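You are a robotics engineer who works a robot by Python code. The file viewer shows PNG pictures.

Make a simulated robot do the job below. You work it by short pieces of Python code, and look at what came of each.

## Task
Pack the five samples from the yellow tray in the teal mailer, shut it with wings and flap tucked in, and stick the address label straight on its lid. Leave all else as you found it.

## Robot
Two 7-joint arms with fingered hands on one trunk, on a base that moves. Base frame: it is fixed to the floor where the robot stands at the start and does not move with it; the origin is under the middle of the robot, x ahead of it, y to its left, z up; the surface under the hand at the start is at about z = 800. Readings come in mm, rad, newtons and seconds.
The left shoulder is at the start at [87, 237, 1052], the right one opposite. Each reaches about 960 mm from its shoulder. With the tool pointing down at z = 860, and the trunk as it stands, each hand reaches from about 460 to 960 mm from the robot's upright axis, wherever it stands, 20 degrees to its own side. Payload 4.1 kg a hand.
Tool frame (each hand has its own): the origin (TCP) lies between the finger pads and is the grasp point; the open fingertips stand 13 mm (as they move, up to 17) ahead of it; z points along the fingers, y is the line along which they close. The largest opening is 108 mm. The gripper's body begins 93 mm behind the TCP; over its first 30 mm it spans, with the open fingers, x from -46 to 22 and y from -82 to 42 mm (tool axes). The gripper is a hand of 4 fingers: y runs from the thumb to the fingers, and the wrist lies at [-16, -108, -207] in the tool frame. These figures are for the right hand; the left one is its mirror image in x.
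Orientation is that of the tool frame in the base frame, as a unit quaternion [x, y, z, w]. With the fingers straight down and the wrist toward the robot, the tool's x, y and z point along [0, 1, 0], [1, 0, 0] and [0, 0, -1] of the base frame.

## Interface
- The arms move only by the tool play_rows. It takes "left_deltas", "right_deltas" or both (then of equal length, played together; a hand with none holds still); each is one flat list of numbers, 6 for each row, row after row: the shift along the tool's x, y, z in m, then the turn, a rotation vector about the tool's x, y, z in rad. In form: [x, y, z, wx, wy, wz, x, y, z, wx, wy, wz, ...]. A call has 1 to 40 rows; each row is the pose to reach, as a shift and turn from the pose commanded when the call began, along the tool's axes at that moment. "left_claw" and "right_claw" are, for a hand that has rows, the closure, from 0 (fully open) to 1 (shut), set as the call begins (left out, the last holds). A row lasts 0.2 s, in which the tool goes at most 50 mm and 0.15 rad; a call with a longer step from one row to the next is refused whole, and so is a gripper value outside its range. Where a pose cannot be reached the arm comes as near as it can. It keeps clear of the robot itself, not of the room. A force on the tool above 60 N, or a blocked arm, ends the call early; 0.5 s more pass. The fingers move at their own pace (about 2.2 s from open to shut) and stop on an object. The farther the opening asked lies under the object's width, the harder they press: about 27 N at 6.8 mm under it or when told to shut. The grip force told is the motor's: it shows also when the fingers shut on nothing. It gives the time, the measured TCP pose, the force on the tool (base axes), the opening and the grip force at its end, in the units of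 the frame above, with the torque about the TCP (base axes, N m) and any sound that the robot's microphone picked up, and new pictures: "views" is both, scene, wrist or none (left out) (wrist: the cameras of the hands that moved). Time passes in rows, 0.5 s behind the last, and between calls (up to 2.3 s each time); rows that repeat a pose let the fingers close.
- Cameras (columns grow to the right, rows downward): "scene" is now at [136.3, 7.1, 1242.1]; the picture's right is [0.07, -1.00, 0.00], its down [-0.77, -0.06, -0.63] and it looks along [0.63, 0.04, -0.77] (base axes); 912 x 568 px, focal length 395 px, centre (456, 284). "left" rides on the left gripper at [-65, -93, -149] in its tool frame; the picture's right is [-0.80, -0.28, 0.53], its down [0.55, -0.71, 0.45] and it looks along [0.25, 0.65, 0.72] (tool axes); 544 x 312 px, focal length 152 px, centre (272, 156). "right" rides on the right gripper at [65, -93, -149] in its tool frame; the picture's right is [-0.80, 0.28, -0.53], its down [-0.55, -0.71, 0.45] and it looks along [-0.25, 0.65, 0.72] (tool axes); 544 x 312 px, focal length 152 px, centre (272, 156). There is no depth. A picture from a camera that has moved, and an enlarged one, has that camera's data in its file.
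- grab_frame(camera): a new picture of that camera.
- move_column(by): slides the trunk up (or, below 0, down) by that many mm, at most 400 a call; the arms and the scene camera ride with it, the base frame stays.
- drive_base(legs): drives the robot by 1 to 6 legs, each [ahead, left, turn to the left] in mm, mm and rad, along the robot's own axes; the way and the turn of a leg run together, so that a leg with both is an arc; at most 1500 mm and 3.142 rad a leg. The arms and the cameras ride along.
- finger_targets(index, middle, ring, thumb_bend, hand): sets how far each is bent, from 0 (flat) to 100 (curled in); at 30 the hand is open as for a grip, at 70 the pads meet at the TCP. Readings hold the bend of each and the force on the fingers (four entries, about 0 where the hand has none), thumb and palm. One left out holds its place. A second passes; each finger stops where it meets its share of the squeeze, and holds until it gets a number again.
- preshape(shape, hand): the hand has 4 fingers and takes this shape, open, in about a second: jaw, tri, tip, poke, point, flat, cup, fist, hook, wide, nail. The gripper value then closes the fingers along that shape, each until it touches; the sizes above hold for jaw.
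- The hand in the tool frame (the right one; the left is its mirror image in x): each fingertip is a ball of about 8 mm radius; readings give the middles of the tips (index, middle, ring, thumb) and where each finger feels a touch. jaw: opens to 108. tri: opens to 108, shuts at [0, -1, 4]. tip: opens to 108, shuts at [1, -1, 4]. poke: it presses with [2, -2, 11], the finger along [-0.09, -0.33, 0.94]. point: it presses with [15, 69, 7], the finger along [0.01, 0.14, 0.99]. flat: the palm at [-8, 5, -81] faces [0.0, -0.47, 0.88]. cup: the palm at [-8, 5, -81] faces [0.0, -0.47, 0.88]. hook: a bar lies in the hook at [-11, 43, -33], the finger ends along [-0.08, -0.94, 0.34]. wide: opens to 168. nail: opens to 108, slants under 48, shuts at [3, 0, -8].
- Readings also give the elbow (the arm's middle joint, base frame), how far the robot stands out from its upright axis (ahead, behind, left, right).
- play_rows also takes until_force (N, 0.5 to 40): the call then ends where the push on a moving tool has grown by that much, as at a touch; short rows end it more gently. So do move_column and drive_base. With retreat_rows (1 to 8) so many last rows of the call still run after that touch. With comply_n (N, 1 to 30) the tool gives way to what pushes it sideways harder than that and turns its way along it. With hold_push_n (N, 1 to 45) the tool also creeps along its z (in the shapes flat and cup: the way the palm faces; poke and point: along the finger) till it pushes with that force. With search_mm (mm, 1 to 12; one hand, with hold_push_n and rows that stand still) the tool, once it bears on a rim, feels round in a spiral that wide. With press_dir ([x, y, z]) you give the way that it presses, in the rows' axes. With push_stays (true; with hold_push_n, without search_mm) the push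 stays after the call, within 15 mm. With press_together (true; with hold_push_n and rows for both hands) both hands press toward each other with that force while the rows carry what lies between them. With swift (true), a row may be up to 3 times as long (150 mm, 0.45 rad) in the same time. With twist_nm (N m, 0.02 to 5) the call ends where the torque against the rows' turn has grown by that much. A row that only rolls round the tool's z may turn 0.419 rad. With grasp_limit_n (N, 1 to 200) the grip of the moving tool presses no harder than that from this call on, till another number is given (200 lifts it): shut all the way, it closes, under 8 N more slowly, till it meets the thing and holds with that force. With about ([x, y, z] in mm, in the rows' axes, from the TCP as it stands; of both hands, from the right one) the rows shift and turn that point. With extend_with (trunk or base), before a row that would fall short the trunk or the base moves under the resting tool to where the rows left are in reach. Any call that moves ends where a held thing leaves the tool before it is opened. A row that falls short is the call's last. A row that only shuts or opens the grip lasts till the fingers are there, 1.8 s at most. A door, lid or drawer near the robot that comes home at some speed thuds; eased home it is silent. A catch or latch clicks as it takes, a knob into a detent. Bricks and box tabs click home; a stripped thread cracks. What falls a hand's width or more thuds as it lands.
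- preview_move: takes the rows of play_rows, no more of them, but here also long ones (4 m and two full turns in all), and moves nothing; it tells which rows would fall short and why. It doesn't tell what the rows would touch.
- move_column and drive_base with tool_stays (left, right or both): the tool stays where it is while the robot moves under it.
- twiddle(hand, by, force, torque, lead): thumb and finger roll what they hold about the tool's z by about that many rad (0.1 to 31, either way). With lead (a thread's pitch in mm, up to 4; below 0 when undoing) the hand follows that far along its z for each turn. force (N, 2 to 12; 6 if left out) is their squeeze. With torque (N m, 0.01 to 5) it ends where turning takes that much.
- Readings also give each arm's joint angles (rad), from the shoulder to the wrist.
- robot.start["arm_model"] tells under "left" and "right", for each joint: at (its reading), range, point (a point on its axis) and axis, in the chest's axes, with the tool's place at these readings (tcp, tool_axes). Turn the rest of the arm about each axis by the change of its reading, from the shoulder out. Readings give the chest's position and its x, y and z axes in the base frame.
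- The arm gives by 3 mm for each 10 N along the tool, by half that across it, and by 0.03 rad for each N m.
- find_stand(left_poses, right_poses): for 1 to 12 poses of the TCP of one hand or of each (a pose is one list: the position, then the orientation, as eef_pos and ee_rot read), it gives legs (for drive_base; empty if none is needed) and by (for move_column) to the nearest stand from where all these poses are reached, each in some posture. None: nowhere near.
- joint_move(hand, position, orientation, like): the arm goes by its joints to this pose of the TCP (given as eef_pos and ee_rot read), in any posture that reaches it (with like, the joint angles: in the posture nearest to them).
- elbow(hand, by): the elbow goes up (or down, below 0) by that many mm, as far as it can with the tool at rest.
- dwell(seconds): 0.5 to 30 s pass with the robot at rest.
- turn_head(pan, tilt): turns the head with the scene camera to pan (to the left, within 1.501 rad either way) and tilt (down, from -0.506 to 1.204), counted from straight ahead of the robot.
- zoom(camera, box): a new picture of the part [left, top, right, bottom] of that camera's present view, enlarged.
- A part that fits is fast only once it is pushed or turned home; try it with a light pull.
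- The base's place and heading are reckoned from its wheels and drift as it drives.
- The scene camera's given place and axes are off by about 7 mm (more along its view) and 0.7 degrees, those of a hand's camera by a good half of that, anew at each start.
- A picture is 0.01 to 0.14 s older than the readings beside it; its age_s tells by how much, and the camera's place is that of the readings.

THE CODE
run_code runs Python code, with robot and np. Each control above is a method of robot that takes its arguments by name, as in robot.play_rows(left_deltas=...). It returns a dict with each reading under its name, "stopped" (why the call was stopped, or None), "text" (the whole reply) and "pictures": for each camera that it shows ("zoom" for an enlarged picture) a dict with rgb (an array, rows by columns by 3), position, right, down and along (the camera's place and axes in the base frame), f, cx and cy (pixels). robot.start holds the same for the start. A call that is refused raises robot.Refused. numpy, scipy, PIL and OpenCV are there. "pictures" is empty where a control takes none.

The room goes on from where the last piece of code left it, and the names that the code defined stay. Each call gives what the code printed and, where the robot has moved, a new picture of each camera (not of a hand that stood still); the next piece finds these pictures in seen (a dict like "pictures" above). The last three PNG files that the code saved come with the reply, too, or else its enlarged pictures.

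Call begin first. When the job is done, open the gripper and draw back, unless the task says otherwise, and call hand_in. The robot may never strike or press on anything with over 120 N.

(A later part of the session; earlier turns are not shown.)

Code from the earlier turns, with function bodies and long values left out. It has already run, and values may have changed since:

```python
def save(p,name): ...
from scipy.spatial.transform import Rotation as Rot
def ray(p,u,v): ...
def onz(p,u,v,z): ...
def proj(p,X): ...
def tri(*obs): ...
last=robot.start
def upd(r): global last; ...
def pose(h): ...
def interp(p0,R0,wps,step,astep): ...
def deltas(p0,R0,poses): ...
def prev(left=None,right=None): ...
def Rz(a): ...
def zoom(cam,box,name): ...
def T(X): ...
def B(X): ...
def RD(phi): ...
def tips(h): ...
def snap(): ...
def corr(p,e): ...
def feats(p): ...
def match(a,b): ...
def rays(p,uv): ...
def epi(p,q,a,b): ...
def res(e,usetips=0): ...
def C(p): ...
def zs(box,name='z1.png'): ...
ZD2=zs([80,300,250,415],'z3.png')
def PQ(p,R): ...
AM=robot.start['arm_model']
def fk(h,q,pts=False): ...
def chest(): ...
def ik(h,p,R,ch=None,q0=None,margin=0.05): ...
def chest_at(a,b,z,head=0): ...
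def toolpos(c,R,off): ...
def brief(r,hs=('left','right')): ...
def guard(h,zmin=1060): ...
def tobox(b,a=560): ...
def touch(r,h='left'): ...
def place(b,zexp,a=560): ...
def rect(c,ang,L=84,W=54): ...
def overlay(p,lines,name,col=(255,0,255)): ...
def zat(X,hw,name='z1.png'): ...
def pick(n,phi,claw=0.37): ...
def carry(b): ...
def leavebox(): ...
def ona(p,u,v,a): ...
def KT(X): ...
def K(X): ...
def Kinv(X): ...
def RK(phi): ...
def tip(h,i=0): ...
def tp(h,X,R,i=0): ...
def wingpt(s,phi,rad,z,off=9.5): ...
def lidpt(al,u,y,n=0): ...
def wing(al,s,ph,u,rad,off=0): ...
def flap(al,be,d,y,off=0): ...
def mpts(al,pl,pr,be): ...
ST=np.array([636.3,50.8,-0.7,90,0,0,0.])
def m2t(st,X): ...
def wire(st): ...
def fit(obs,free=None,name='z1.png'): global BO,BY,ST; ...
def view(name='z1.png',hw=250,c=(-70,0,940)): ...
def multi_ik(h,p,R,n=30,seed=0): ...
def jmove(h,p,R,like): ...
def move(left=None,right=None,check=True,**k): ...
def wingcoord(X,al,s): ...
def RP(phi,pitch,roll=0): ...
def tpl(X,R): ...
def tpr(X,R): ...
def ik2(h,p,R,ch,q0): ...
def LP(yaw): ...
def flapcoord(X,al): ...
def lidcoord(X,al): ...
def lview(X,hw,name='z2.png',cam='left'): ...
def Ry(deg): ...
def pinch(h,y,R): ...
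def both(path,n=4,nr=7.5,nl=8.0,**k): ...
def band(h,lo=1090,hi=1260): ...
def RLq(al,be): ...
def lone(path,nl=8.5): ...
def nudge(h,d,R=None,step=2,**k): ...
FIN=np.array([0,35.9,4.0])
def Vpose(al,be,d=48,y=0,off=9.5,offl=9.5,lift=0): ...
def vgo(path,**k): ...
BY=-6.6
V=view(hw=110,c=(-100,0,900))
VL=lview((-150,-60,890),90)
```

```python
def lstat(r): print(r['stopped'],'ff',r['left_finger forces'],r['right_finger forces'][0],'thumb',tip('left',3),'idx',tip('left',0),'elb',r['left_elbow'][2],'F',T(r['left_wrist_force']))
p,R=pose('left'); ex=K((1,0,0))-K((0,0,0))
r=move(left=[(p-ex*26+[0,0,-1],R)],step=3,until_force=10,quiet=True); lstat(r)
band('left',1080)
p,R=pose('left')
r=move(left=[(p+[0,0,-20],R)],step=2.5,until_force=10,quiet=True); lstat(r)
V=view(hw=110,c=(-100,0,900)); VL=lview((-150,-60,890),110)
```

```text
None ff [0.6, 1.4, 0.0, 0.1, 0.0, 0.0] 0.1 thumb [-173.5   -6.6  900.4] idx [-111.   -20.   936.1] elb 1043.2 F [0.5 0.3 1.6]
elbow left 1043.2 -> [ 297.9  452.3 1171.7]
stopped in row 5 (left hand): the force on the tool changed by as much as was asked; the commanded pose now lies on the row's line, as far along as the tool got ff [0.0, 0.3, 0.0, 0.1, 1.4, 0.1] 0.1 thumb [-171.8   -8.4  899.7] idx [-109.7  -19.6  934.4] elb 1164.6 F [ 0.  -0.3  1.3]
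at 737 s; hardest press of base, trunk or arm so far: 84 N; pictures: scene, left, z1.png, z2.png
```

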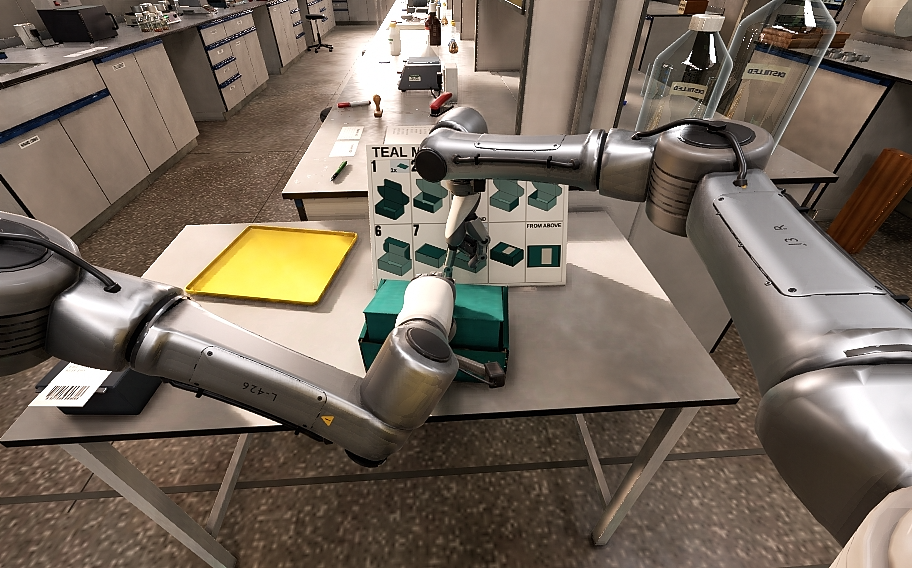

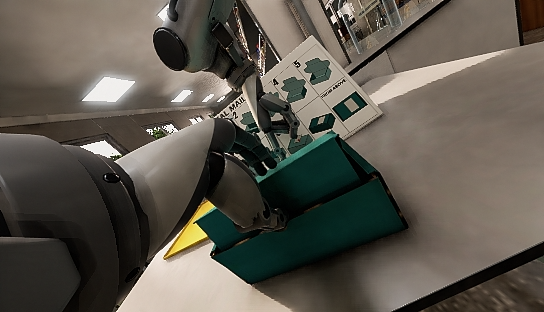

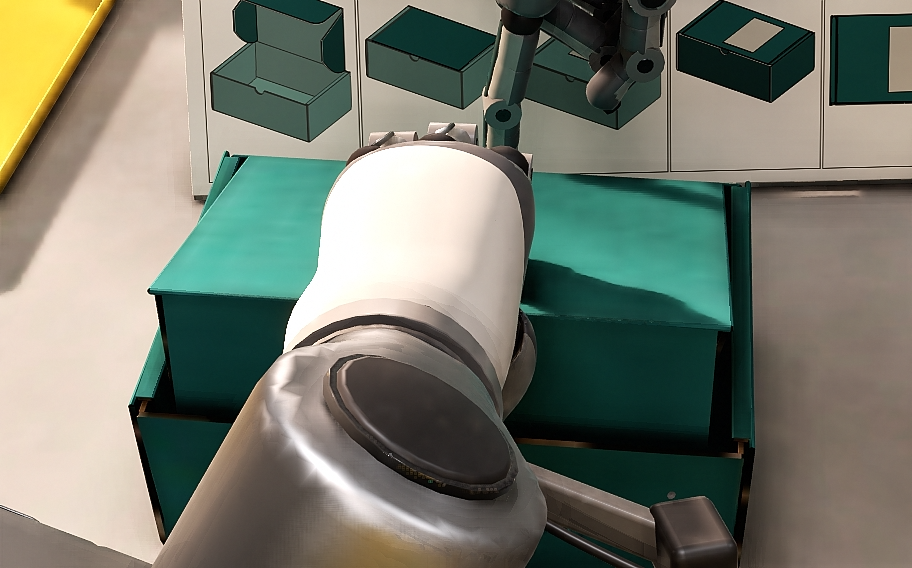

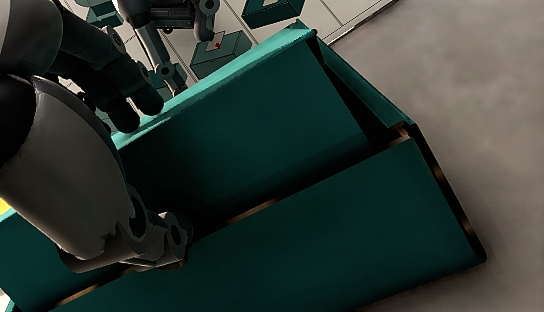

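```python
ST[3]=21; ST[6]=103
fit([(V,dict(bFL=(163,545),tFL=(129,405),tFR=(755,447),lidL=(148,291),lidR=(732,328),tBL=(224,152),tBR=(750,183)))],name=None)
p,R=pose('left'); f=p+R.apply(FIN); print(Kinv(f),lidcoord(Kinv(f),ST[3]))
w=[]
for pt in (22,15,8,1,-6):
    Rn=RP(0,pt); w.append((f-Rn.apply(FIN),Rn))
r=move(left=w,step=10,astep=0.05,until_force=8,quiet=True); lstat(r); band('left',1080)
p,R=pose('left')
r=move(left=[(p+[0,0,-22],R)],step=2.5,until_force=8,quiet=True); lstat(r)
V=view(hw=110,c=(-100,0,900)); VL=lview((-150,-60,890),110)
```

```text
state a,b,yaw,lid,wL,wR,flap [621.3  85.1  -9.8  18.9  86.4 102.  103. ] res [ 0.1  0.4 -0.  -0.5 -0.1 -0.2  1.4 -0.1 -1.2 -0.1 -0.   0.8 -0.2  0.6]
[-100.8  -11.1  934.3] [110.4 -11.1  11.2]
None ff [0.0, 0.0, 0.0, 0.0, 0.0, 0.1] 0.1 thumb [-171.7   -9.3  942.2] idx [-100.6  -20.4  934.2] elb 1259.1 F [-0.2 -0.2  0.8]
None ff [0.0, 1.7, 0.1, 0.1, 0.1, 0.0] 0.1 thumb [-171.3   -8.7  921.2] idx [-100.3  -19.7  913.4] elb 1249.7 F [-0.7  0.5  1.5]
at 743 s; hardest press of base, trunk or arm so far: 84 N; pictures: scene, left, z1.png, z2.png
```

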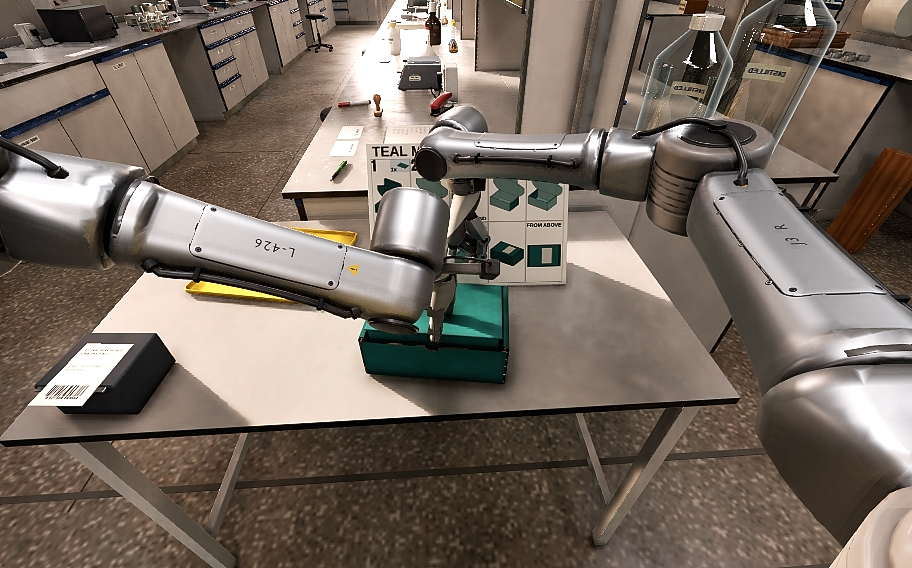

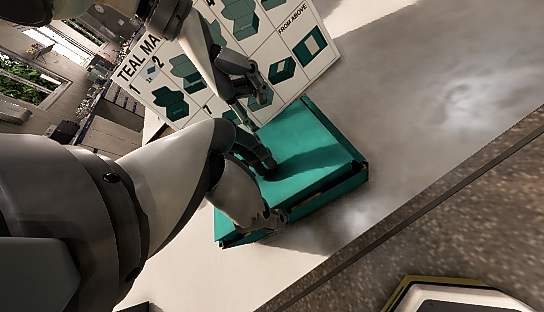

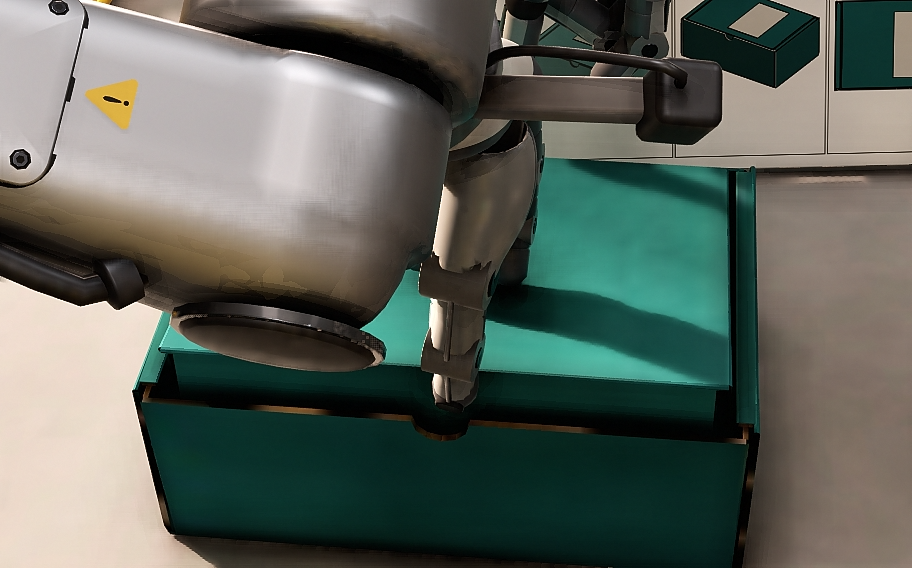

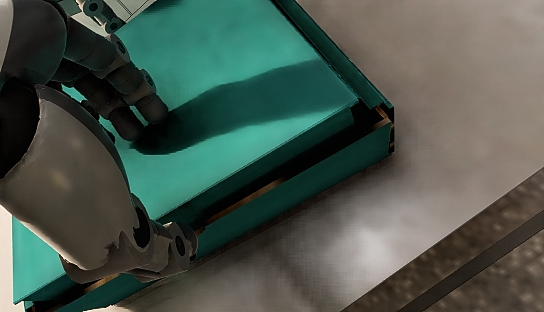

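```python
p,R=pose('left')
r=move(left=[(p+[0,0,-24],R)],step=1.5,until_force=6); lstat(r)
r=upd(robot.dwell(seconds=2)); lstat(r)
V=view('z2.png',hw=110,c=(-100,0,880))
p,R=pose('left')
r=move(left=[(p+[0,0,25],R)],step=3); lstat(r)
r=upd(robot.dwell(seconds=2))
V=view(hw=110,c=(-100,0,880))
```

```text
t 746.5 stopped stopped in row 15 (left hand): the force on the tool changed by as much as was asked; the commanded pose now lies on the row's line, as far along as the tool got
  left T [485.   95.5 904. ] F [ 0.6 -0.2  0. ] open 56.2 grip 0.0 ff [0.0, 0.3, 0.0, 0.0, 0.0, 0.1] elb [ 293.3  437.4 1233.8]
stopped in row 15 (left hand): the force on the tool changed by as much as was asked; the commanded pose now lies on the row's line, as far along as the tool got ff [0.0, 0.3, 0.0, 0.0, 0.0, 0.1] 0.1 thumb [-171.9   -9.5  904.2] idx [-100.6  -22.2  896.1] elb 1233.8 F [ 0.6 -0.2  0. ]
None ff [0.3, 1.1, 0.0, 0.1, 0.0, 0.0] 0.0 thumb [-172.2   -9.8  904.7] idx [-101.   -22.6  895.8] elb 1232.3 F [-0.1 -0.4  2.2]
t 750.6 stopped None
  left T [485.4  97.5 927.9] F [-0.2  0.   0.2] open 55.9 grip 0.1 ff [0.1, 0.1, 0.0, 0.0, 0.0, 0.0] elb [ 290.5  439.1 1247.6]
None ff [0.1, 0.1, 0.0, 0.0, 0.0, 0.0] 0.0 thumb [-171.8   -7.5  928.5] idx [-100.6  -20.1  919.6] elb 1247.6 F [-0.2  0.   0.2]
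at 753 s; hardest press of base, trunk or arm so far: 84 N; pictures: scene, left, z2.png, z1.png
```

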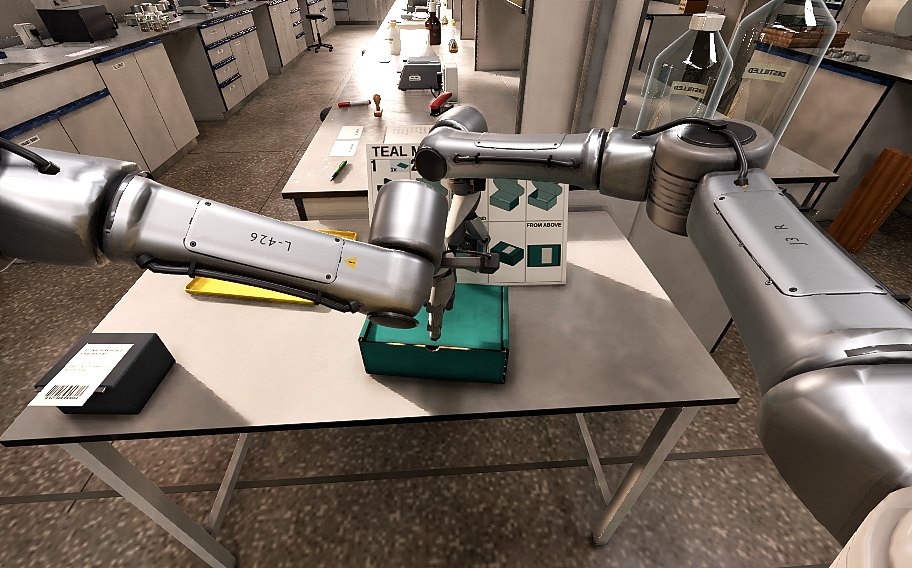

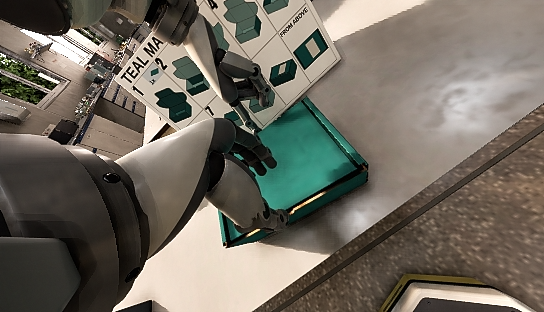

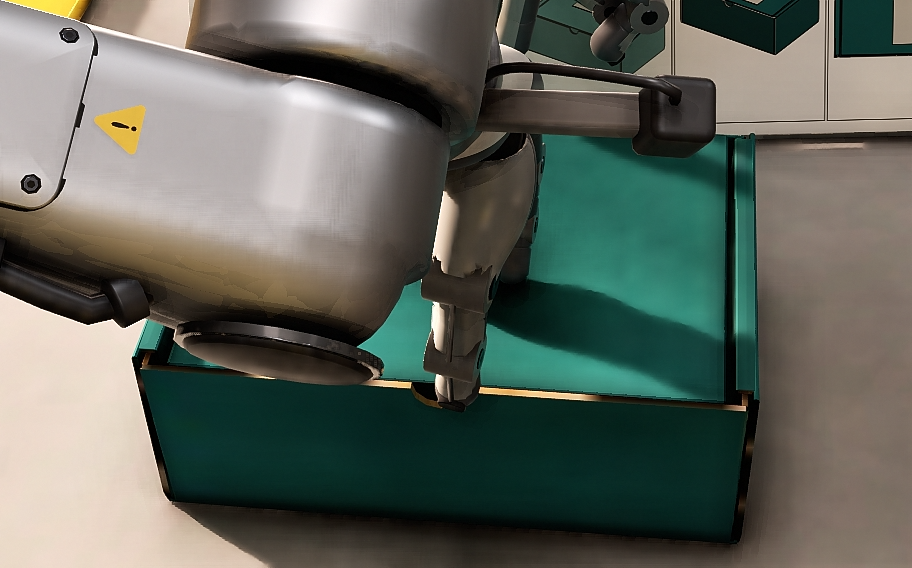

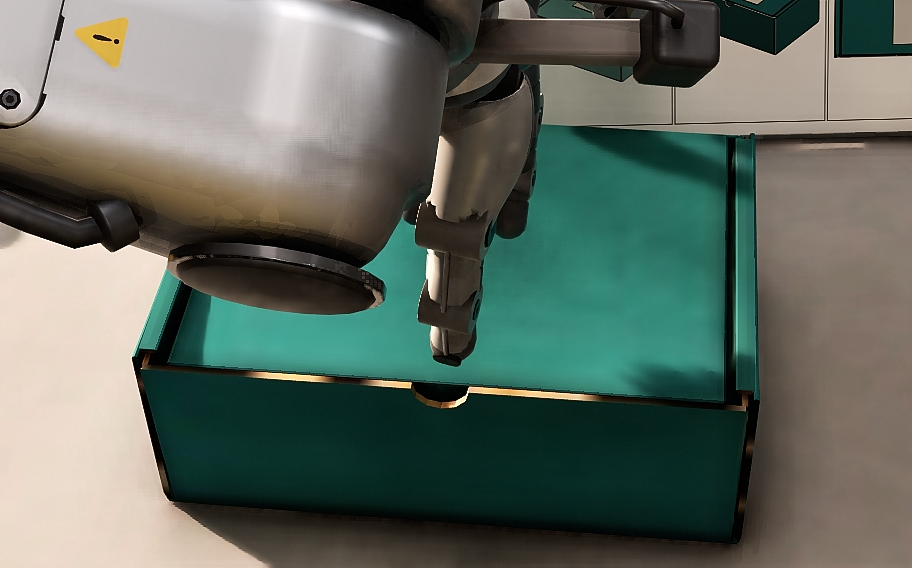

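```python
p,R=pose('right')
r=move(right=[(p+ex*8+[0,0,20],R),(p+ex*5+[0,0,130],R),(B((520,-300,1080)),RD(70))],step=22); band('right')
r=move(left=[(B((480,140,1010)),None),(B((470,380,1080)),RD(-25))],step=25); band('left')
V=view(hw=100,c=(-80,0,870))
ZC=zat((790,20,900),110,'z2.png')
ZD=zat((470,680,870),85,'z3.png')
```

```text
t 757.5 stopped None
  right T [ 518.7 -299.4 1082. ] F [ 0.9 -0.1 -0.3] open 54.0 grip 0.1 ff [0.0, 0.0, 0.1, 0.0, 0.1, 0.1] elb [ 153.6 -447.9 1279.1]
elbow right 1279.1 -> [ 173.2 -463.  1174.9]
t 763.2 stopped None
  left T [ 467.8  380.2 1081.8] F [ 0.8 -0.   0.5] open 55.9 grip 0.0 ff [0.1, 0.1, 0.0, 0.0, 0.0, 0.1] elb [ 106.7  658.8 1318.3]
elbow left 1318.3 -> [ 144.8  666.7 1168.5]
at 765 s; hardest press of base, trunk or arm so far: 84 N; pictures: scene, right, left, z1.png, z2.png, z3.png
```

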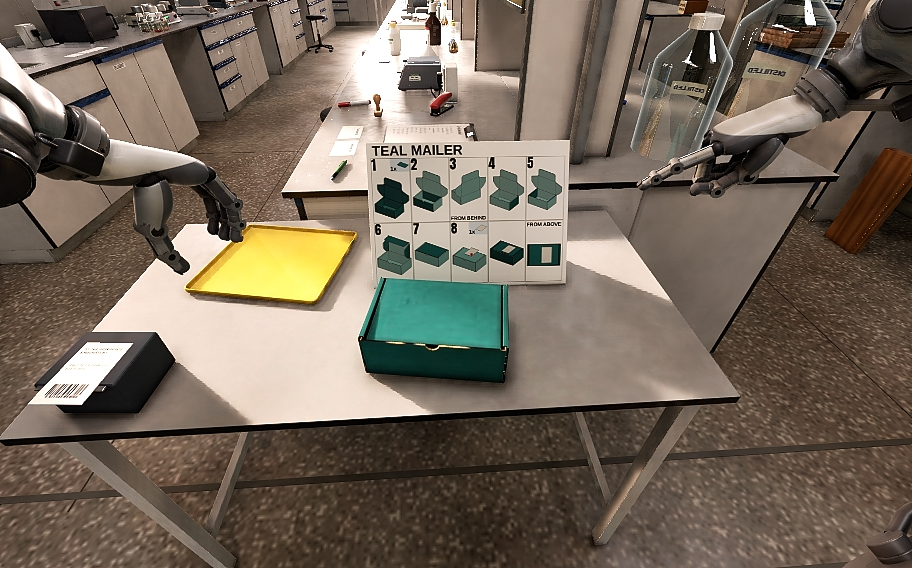

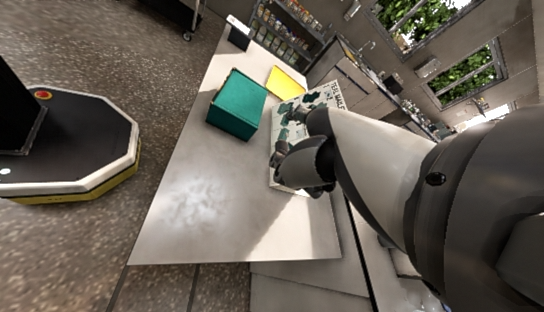

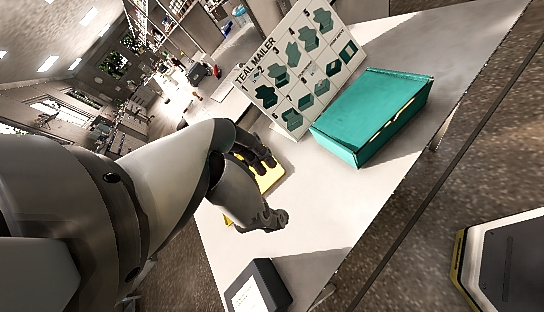

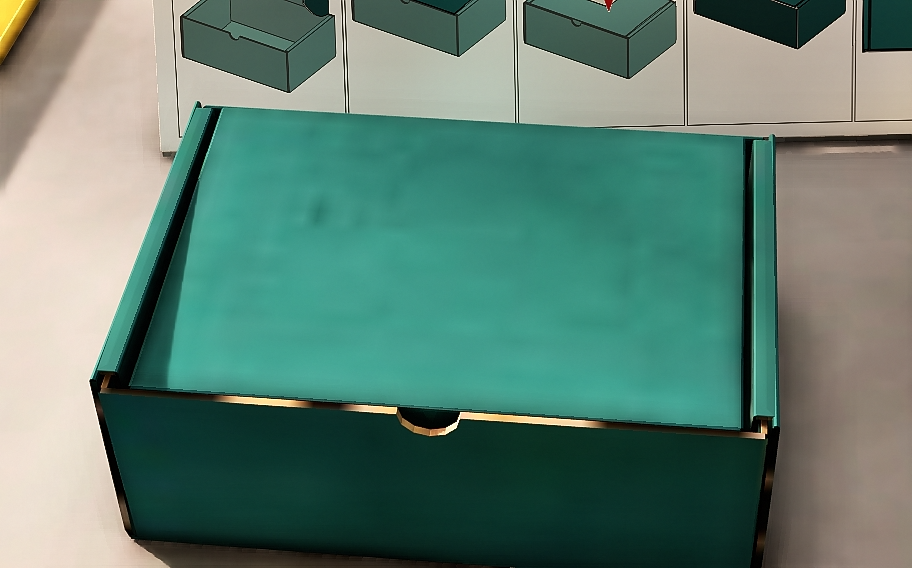

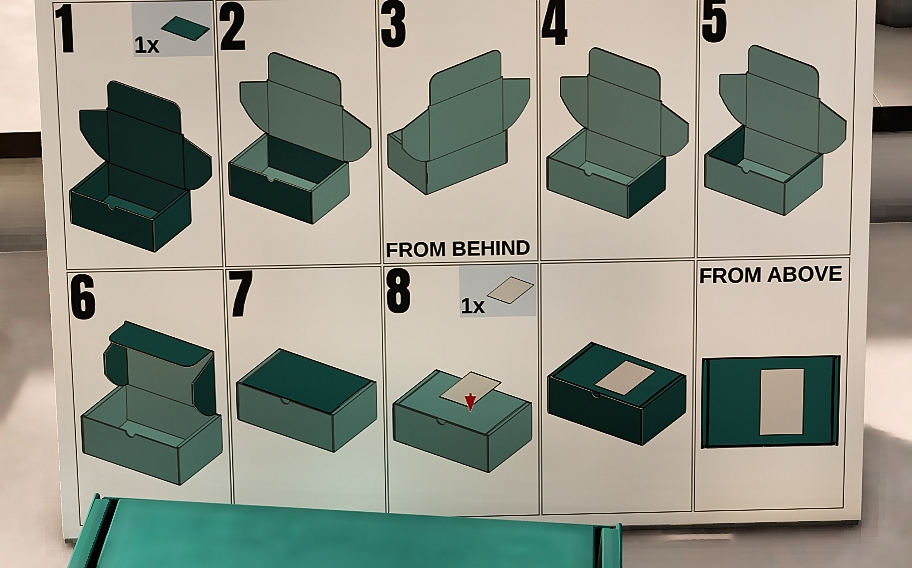

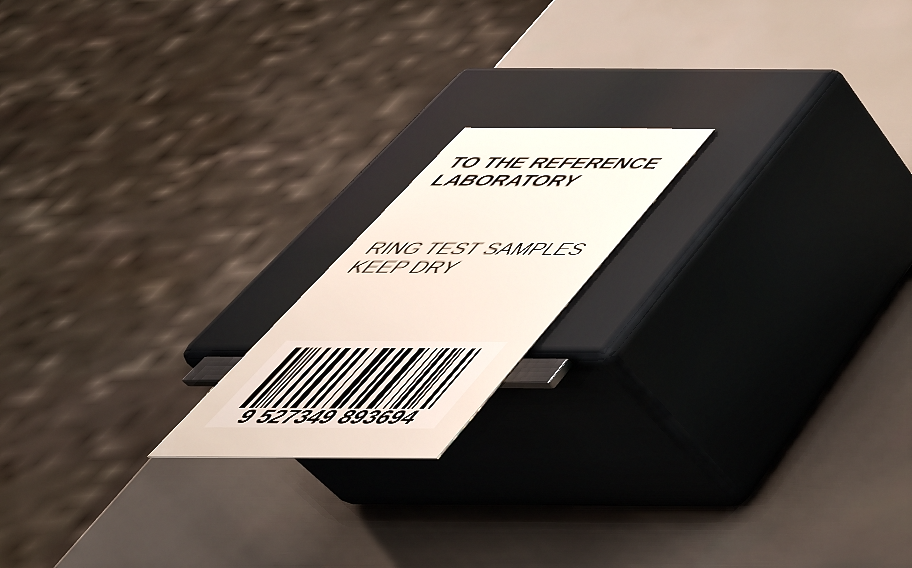

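```python
import inspect
r=robot.grab_frame(camera='scene')
from PIL import Image
Image.fromarray(r['pictures']['scene']['rgb']).save('now.png')
print(r['text'][:1500])
```

```text
taken
at 765 s; hardest press of base, trunk or arm so far: 84 N; pictures: now.png
```

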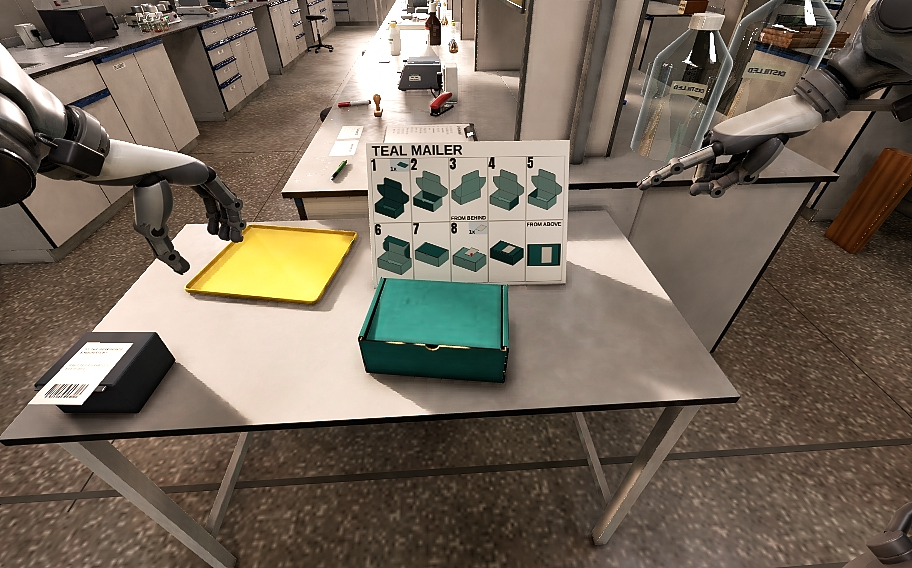

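```python
ZC=zs([440,210,570,291],'z1.png')
ZD3=zs([10,310,190,422],'z2.png')
ZB=zs([345,265,535,383],'z3.png')
print(ZD3['position'],ZD['position'],ZD2['position'])
```

```text
[  78.2   85.8 1358.1] [  78.2   85.8 1358.1] [ 204.   138.8 1351.6]
at 765 s; hardest press of base, trunk or arm so far: 84 N; pictures: z1.png, z2.png, z3.png
```

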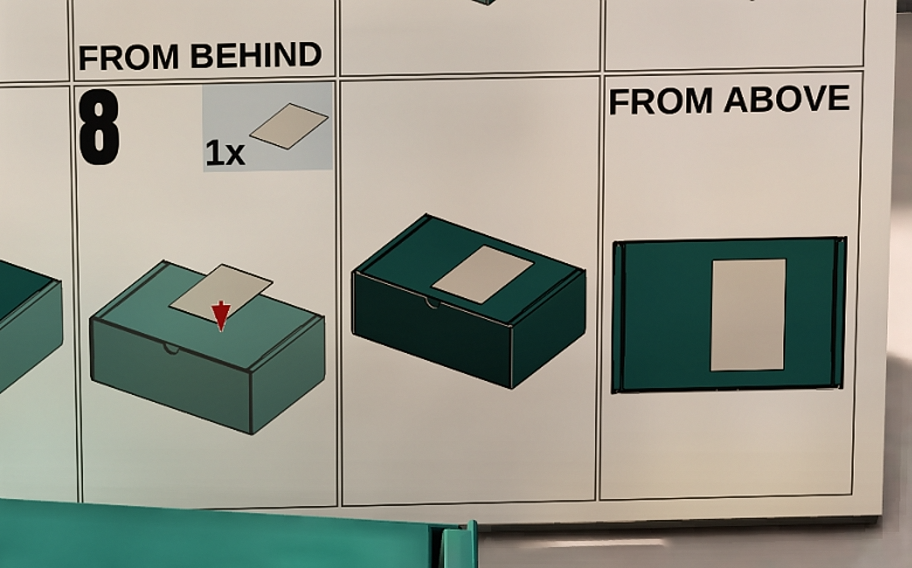

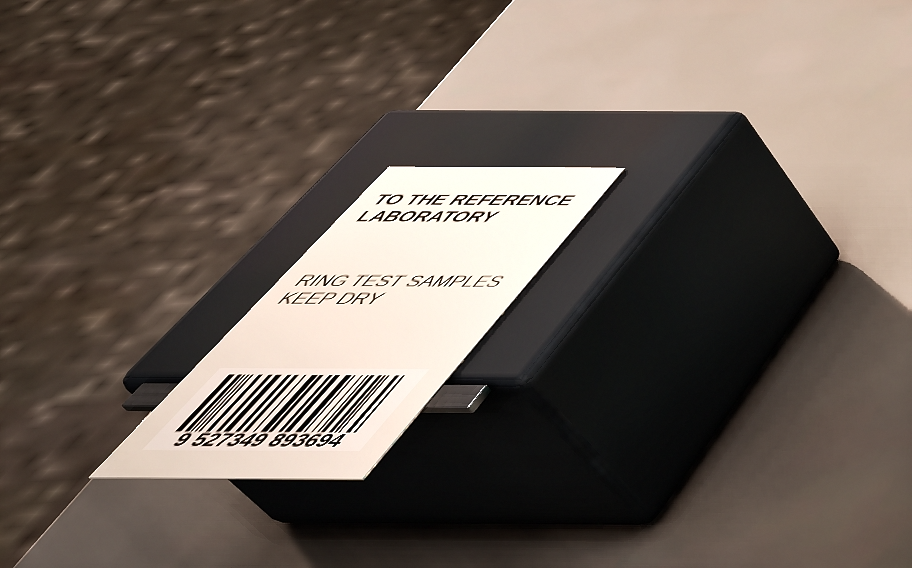

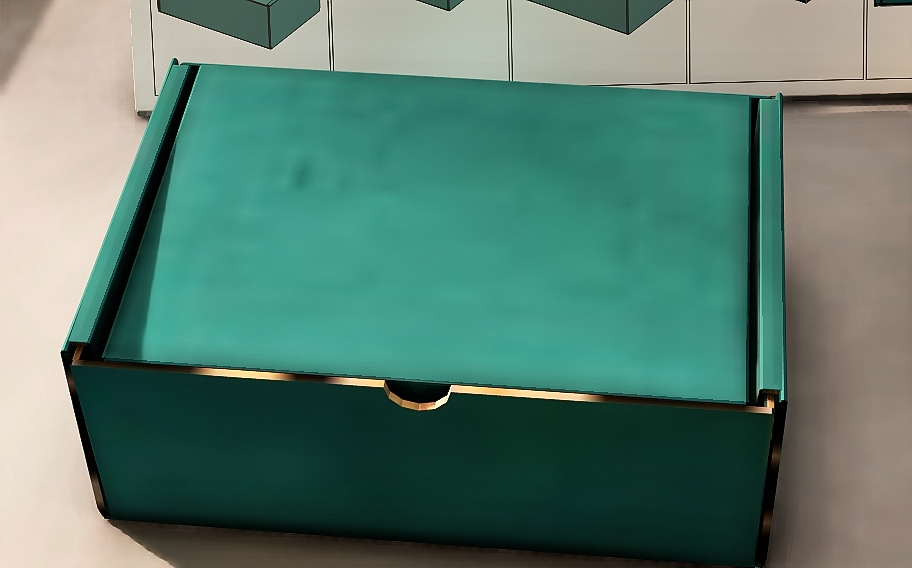

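```python
np.set_printoptions(precision=1,suppress=True)
for n,uv in dict(bFL=(277,522),bFR=(648,524),bBR=(838,258)).items(): print(n,T(onz(ZD3,*uv,800)))
for z in (860,865,870,875,880):
    print(z,[T(onz(ZD3,*uv,z))[:2] for uv in [(520,383),(124,385),(742,113),(387,112)]])
    P=[T(onz(ZD3,*uv,z)) for uv in [(388,166),(626,168),(363,479),(89,477)]]
    print('   label',[p[:2] for p in P],[round(np.linalg.norm(P[i]-P[(i+1)%4]),1) for i in range(4)])
for a,b in zip([(388,166),(626,168),(363,479),(89,477)],[(363,139),(599,155),(365,495),(94,473)]):
    X,e=tri((ZD3,*a),(ZD2,*b)); print(T(X),e)
fit([(ZB,dict(bFL=(107,518),tFL=(62,352),tFR=(787,402),tBL=(174,59),tBR=(781,94),nL=(385,381),nR=(451,386)))],name='z1.png')
for z in (886,888,890):
    print(z,[K(onz(ZB,*uv,z)) for uv in [(200,64),(751,97),(747,403),(103,358)]])
```

```text
bFL [445.7 699.2 800. ]
bFR [435.7 582.8 800. ]
bBR [541.  572.7 800. ]
860 [array([446. , 595.1]), array([454.8, 712.2]), array([555.4, 584.3]), array([565.6, 705. ])]
   label [array([539.8, 689.1]), array([532.5, 610.1]), array([415.2, 620.5]), array([422.2, 699. ])] [np.float64(79.3), np.float64(117.8), np.float64(78.7), np.float64(118.0)]
865 [array([442. , 590.2]), array([450.6, 706.1]), array([550.2, 579.5]), array([560.4, 699. ])]
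   label [array([534.8, 683.3]), array([527.6, 605. ]), array([411.5, 615.4]), array([418.4, 693. ])] [np.float64(78.6), np.float64(116.6), np.float64(78.0), np.float64(116.8)]
870 [array([438. , 585.3]), array([446.5, 700.1]), array([545.1, 574.8]), array([555.1, 693. ])]
   label [array([529.8, 677.4]), array([522.7, 600. ]), array([407.8, 610.2]), array([414.6, 687.1])] [np.float64(77.8), np.float64(115.4), np.float64(77.2), np.float64(115.7)]
875 [array([433.9, 580.4]), array([442.4, 694. ]), array([540., 570.]), array([549.9, 687. ])]
   label [array([524.9, 671.6]), array([517.8, 595. ]), array([404. , 605.1]), array([410.8, 681.1])] [np.float64(77.0), np.float64(114.2), np.float64(76.4), np.float64(114.5)]
880 [array([429.9, 575.5]), array([438.3, 687.9]), array([534.8, 565.2]), array([544.7, 681. ])]
   label [array([519.9, 665.8]), array([512.9, 589.9]), array([400.3, 599.9]), array([407. , 675.2])] [np.float64(76.2), np.float64(113.1), np.float64(75.6), np.float64(113.3)]
[522.  670.7 877.2] [1.6, 1.6]
[520.6 600.2 871.2] [1.6, 1.6]
[402.4 604.9 876.4] [1.3, 1.3]
[407.5 678.4 878.7] [1.4, 1.4]
state a,b,yaw,lid,wL,wR,flap [619.2  84.5  -9.9  18.9  86.4 102.  103. ] res [-1.6  0.5 -0.2  0.5  0.5  0.8 -0.4  1.9  0.6  2.1  0.5 -2.5  0.5 -2.6]
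886 [array([1170.4, -498.3,  886. ]), array([ 981.7, -607.6,  886. ]), array([ 903.6, -472.1,  886. ]), array([1088.6, -364.3,  886. ])]
888 [array([1168.5, -496.6,  888. ]), array([ 980.6, -605.4,  888. ]), array([ 902.8, -470.5,  888. ]), array([1087. , -363.1,  888. ])]
890 [array([1166.6, -494.9,  890. ]), array([ 979.5, -603.3,  890. ]), array([ 902. , -468.9,  890. ]), array([1085.5, -362. ,  890. ])]
at 765 s; hardest press of base, trunk or arm so far: 84 N; pictures: z1.png
```

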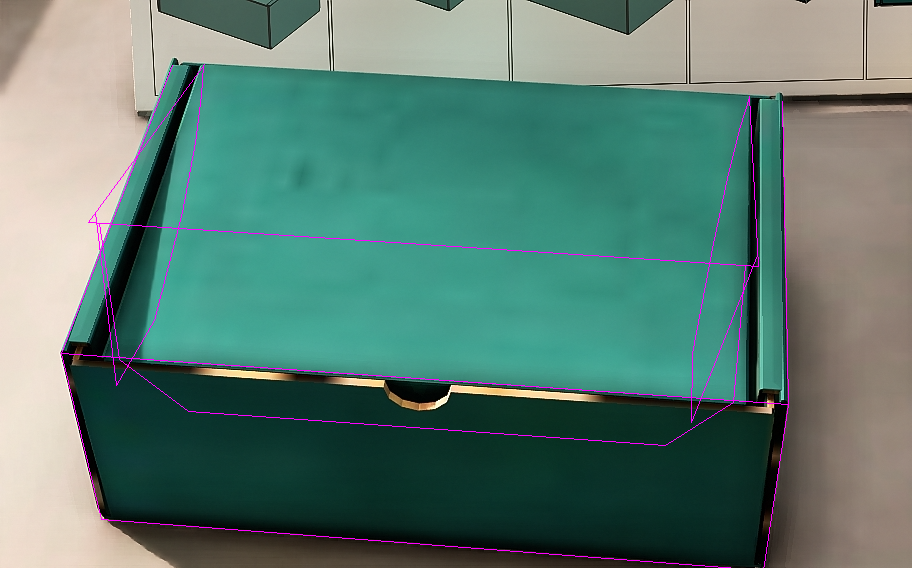

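```python
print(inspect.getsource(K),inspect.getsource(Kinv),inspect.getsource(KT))
for z in (888,):
    print(z,[Kinv(onz(ZB,*uv,z)) for uv in [(200,64),(751,97),(747,403),(103,358)]])
def RH(phi,pitch): return RD(phi)*Rot.from_rotvec([-np.radians(pitch),0,0])
np.set_printoptions(precision=2,suppress=True)
print('q now',last['left_joint angles'], AM['left']['range'])
for name,p,R in [('pre',B((330,648,876)),RH(-5,90)),('grasp',B((418,641,876)),RH(-5,90)),('lift',B((400,641,960)),RH(-5,85)),('place',K((-110,-20,935)),RH(BY,62))]:
    o=multi_ik('left',p,R,n=20)
    print(name)
    for m,q,e in o[:5]: print('  ',round(m,2),q,e.round())
prev(left=[(B((400,520,1050)),RH(-10,40)),(B((330,620,950)),RH(-5,75)),(B((330,648,876)),RH(-5,90)),(B((418,641,876)),RH(-5,90)),(B((400,641,980)),RH(-5,85)),(B((450,300,1000)),RH(-8,70)),(K((-110,-20,935)),RH(BY,62))]);
```

```text
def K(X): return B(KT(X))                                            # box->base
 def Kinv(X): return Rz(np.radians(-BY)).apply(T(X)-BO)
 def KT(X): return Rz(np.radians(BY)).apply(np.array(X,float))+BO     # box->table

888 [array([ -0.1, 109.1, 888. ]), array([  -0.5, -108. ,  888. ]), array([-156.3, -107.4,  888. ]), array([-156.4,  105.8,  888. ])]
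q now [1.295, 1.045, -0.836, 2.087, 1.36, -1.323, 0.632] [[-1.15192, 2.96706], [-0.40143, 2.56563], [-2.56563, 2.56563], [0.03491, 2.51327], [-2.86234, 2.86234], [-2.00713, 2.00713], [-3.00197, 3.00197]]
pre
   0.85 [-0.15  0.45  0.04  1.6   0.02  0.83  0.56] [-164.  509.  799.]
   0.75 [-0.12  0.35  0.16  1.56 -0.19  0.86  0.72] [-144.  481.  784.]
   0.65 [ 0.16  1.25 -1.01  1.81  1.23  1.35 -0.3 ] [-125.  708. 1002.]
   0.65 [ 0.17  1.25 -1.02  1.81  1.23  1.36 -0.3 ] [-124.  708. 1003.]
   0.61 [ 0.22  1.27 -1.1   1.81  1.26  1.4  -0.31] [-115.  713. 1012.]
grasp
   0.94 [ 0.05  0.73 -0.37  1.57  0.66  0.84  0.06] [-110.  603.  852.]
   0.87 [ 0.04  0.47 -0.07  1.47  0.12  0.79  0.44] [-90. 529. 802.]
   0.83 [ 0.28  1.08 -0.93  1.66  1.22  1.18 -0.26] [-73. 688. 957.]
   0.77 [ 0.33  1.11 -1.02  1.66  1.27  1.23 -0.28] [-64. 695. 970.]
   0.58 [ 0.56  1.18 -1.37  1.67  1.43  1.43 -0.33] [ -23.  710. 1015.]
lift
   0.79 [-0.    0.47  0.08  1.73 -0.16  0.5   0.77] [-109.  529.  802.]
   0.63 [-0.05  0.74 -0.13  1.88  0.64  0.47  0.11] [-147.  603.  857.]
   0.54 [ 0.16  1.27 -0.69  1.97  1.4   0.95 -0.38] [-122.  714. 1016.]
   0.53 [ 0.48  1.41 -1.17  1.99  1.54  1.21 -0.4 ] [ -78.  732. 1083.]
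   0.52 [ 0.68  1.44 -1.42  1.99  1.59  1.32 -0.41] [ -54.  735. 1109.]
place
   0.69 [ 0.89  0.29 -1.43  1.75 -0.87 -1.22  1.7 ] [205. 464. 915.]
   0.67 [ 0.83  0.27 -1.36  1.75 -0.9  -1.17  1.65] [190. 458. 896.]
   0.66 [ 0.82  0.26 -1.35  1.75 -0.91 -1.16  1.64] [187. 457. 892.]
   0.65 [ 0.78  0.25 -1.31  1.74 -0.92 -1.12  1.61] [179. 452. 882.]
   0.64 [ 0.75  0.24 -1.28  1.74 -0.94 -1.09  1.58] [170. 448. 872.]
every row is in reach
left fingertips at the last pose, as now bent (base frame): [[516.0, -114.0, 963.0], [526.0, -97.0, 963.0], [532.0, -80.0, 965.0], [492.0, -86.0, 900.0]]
at 765 s; hardest press of base, trunk or arm so far: 84 N; pictures: scene
```

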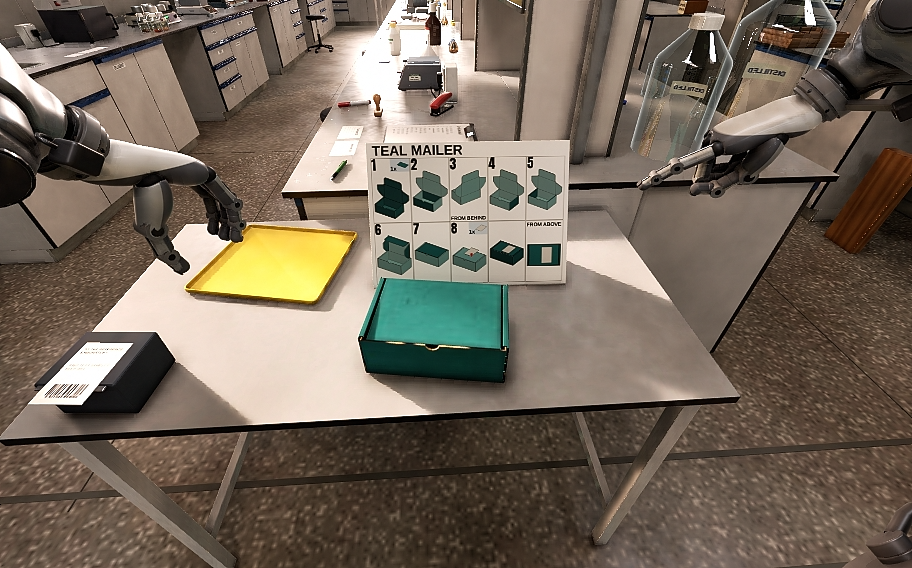

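```python
p=B((370,600,1060)); R=RH(-5,90)
q,e,m,el=ik2('left',p,R,chest(),np.array([0.3,1.1,-0.7,1.9,1.3,0.5,-0.3])); print(q,e,m,el)
c,A=chest(); q0=np.array(last['left_joint angles'])
for s in np.linspace(0,1,6):
    pp,RR_,P=fk('left',q0+(q-q0)*s,True); print(T(A@pp+c).round(),T(A@P[3]+c).round())
r=jmove('left',p,R,q)
```

```text
[ 0.36  1.54 -0.91  2.27  1.65  1.19 -0.55] 0.03909825254854098 0.22431840095845823 [-114.24  735.61 1124.83]
[ 467.  379. 1085.] [ 147.  667. 1172.]
[ 471.  362. 1047.] [  97.  696. 1136.]
[ 468.  371. 1037.] [  42.  716. 1114.]
[ 457.  415. 1044.] [ -14.  729. 1104.]
[ 429.  495. 1054.] [ -68.  735. 1109.]
[ 370.  600. 1060.] [-114.  736. 1125.]
Traceback (most recent call last):
  File "code131", line 6, in <module>
    r=jmove('left',p,R,q)
  File "code57", line 3, in jmove
    r=upd(robot.joint_move(hand=h,position=[float(x) for x in p],orientation=[float(x) for x in R.as_quat()],like=[float(x) for x in like])); brief(r,[h]); print(r[h+'_joint angles']); return r
          ~~~~~~~~~~~~~~~~^^^^^^^^^^^^^^^^^^^^^^^^^^^^^^^^^^^^^^^^^^^^^^^^^^^^^^^^^^^^^^^^^^^^^^^^^^^^^^^^^^^^^^^^^^^^^^^^^^^^^^^^^^^^^^^^^
Refused: it found no way there; nothing moved
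at 765 s; hardest press of base, trunk or arm so far: 84 N; pictures: scene
```

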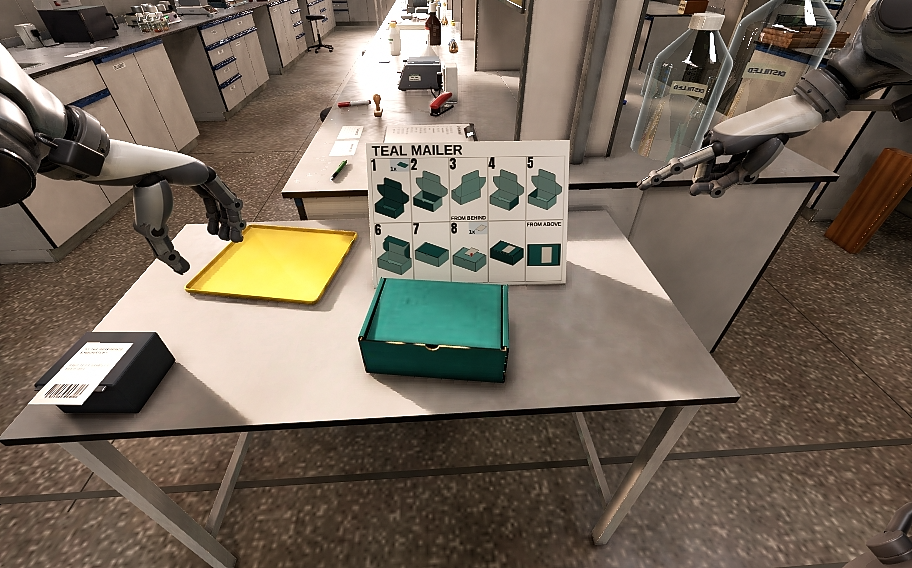

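```python
p=B((460,620,1050)); R=RH(-5,90)
q,e=ik('left',p,R,q0=np.array([0.5,1.2,-0.8,1.9,1.4,0.8,-0.4])); print(q,e)
for s in np.linspace(0,1,6):
    pp,RR_,P=fk('left',q0+(q-q0)*s,True); print(T(A@pp+c).round(),T(A@P[3]+c).round())
try:
    r=jmove('left',p,R,q)
except robot.Refused as ex: print(ex)
```

```text
[ 0.39  1.27 -0.71  2.    1.59  0.9  -0.5 ] 0.0009171237335105075
[ 467.  379. 1085.] [ 147.  667. 1172.]
[ 488.  361. 1056.] [ 113.  687. 1128.]
[ 506.  373. 1050.] [  73.  702. 1092.]
[ 516.  423. 1054.] [  28.  713. 1065.]
[ 506.  510. 1057.] [ -20.  719. 1046.]
[ 460.  620. 1050.] [ -69.  721. 1037.]
it found no way there; nothing moved
at 765 s; hardest press of base, trunk or arm so far: 84 N; pictures: scene
```

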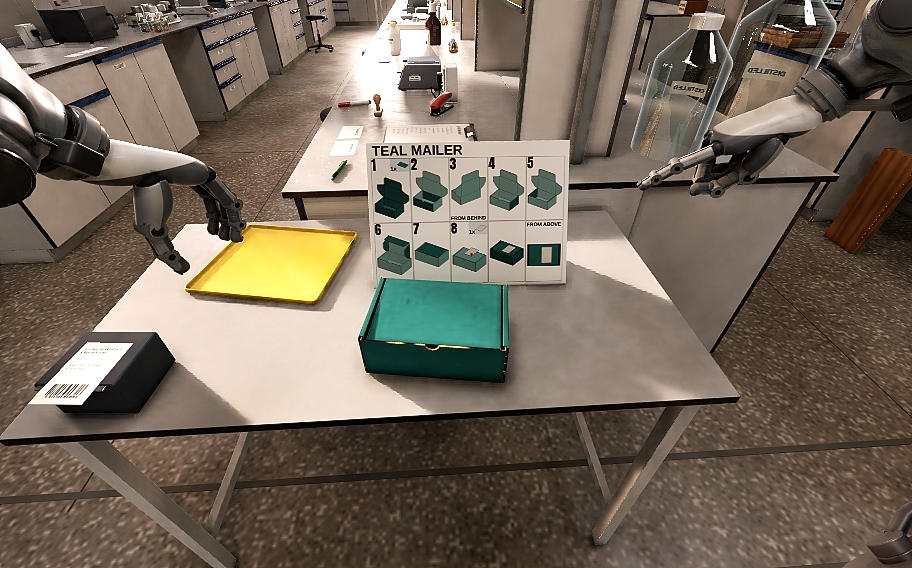

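```python
W=[]
for s in np.linspace(0,1,13)[1:]:
    pp,RR_,P=fk('left',q0+(q-q0)*s,True); W.append((A@pp+c,Rot.from_matrix(A@RR_)))
r=move(left=W[:8],step=30,astep=0.1); print(r['left_joint angles'])
```

```text
t 768.8 stopped None
  left T [ 515.55  445.77 1054.1 ] F [-0.09 -0.35  1.5 ] open 55.9 grip 0.0 ff [0.0, 0.1, 0.0, 0.1, 0.0, 0.1] elb [  8.96 684.53 971.  ]
[0.499, 0.969, -0.382, 2.035, 1.555, -0.166, -0.297]
at 769 s; hardest press of base, trunk or arm so far: 84 N; pictures: scene, left
```

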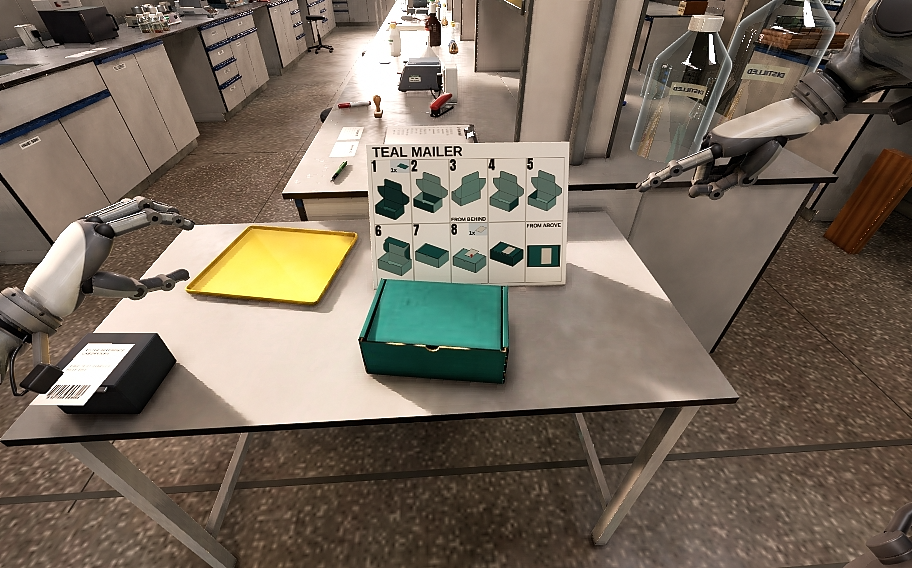

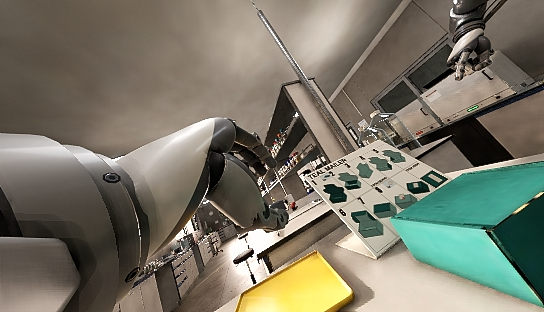

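```python
r=move(left=W[8:]+[(B((340,645,990)),RH(-5,90))],step=30,astep=0.1); print(r['left_joint angles'])
r=move(left=[(B((320,649,940)),RH(-5,90)),(B((320,649,880)),RH(-5,90))],step=20); print(r['left_joint angles'])
r=upd(robot.turn_head(pan=0.35,tilt=0.8))
```

```text
t 772.6 stopped None
  left T [339.91 647.68 989.6 ] F [ 0.26 -0.12  0.2 ] open 55.9 grip 0.0 ff [0.1, 0.0, 0.0, 0.0, 0.0, 0.0] elb [-107.26  463.78  772.7 ]
[-0.023, 0.244, 0.648, 2.035, 2.173, -0.709, -1.4]
t 774.3 stopped None
  left T [322.03 649.15 877.8 ] F [ 0.55 -0.33  0.6 ] open 55.9 grip 0.0 ff [0.0, 0.1, 0.1, 0.0, 0.0, 0.0] elb [-104.65  419.18  764.3 ]
[-0.038, 0.12, 0.737, 1.782, 2.299, -1.005, -1.672]
at 776 s; hardest press of base, trunk or arm so far: 84 N; pictures: scene, left
```

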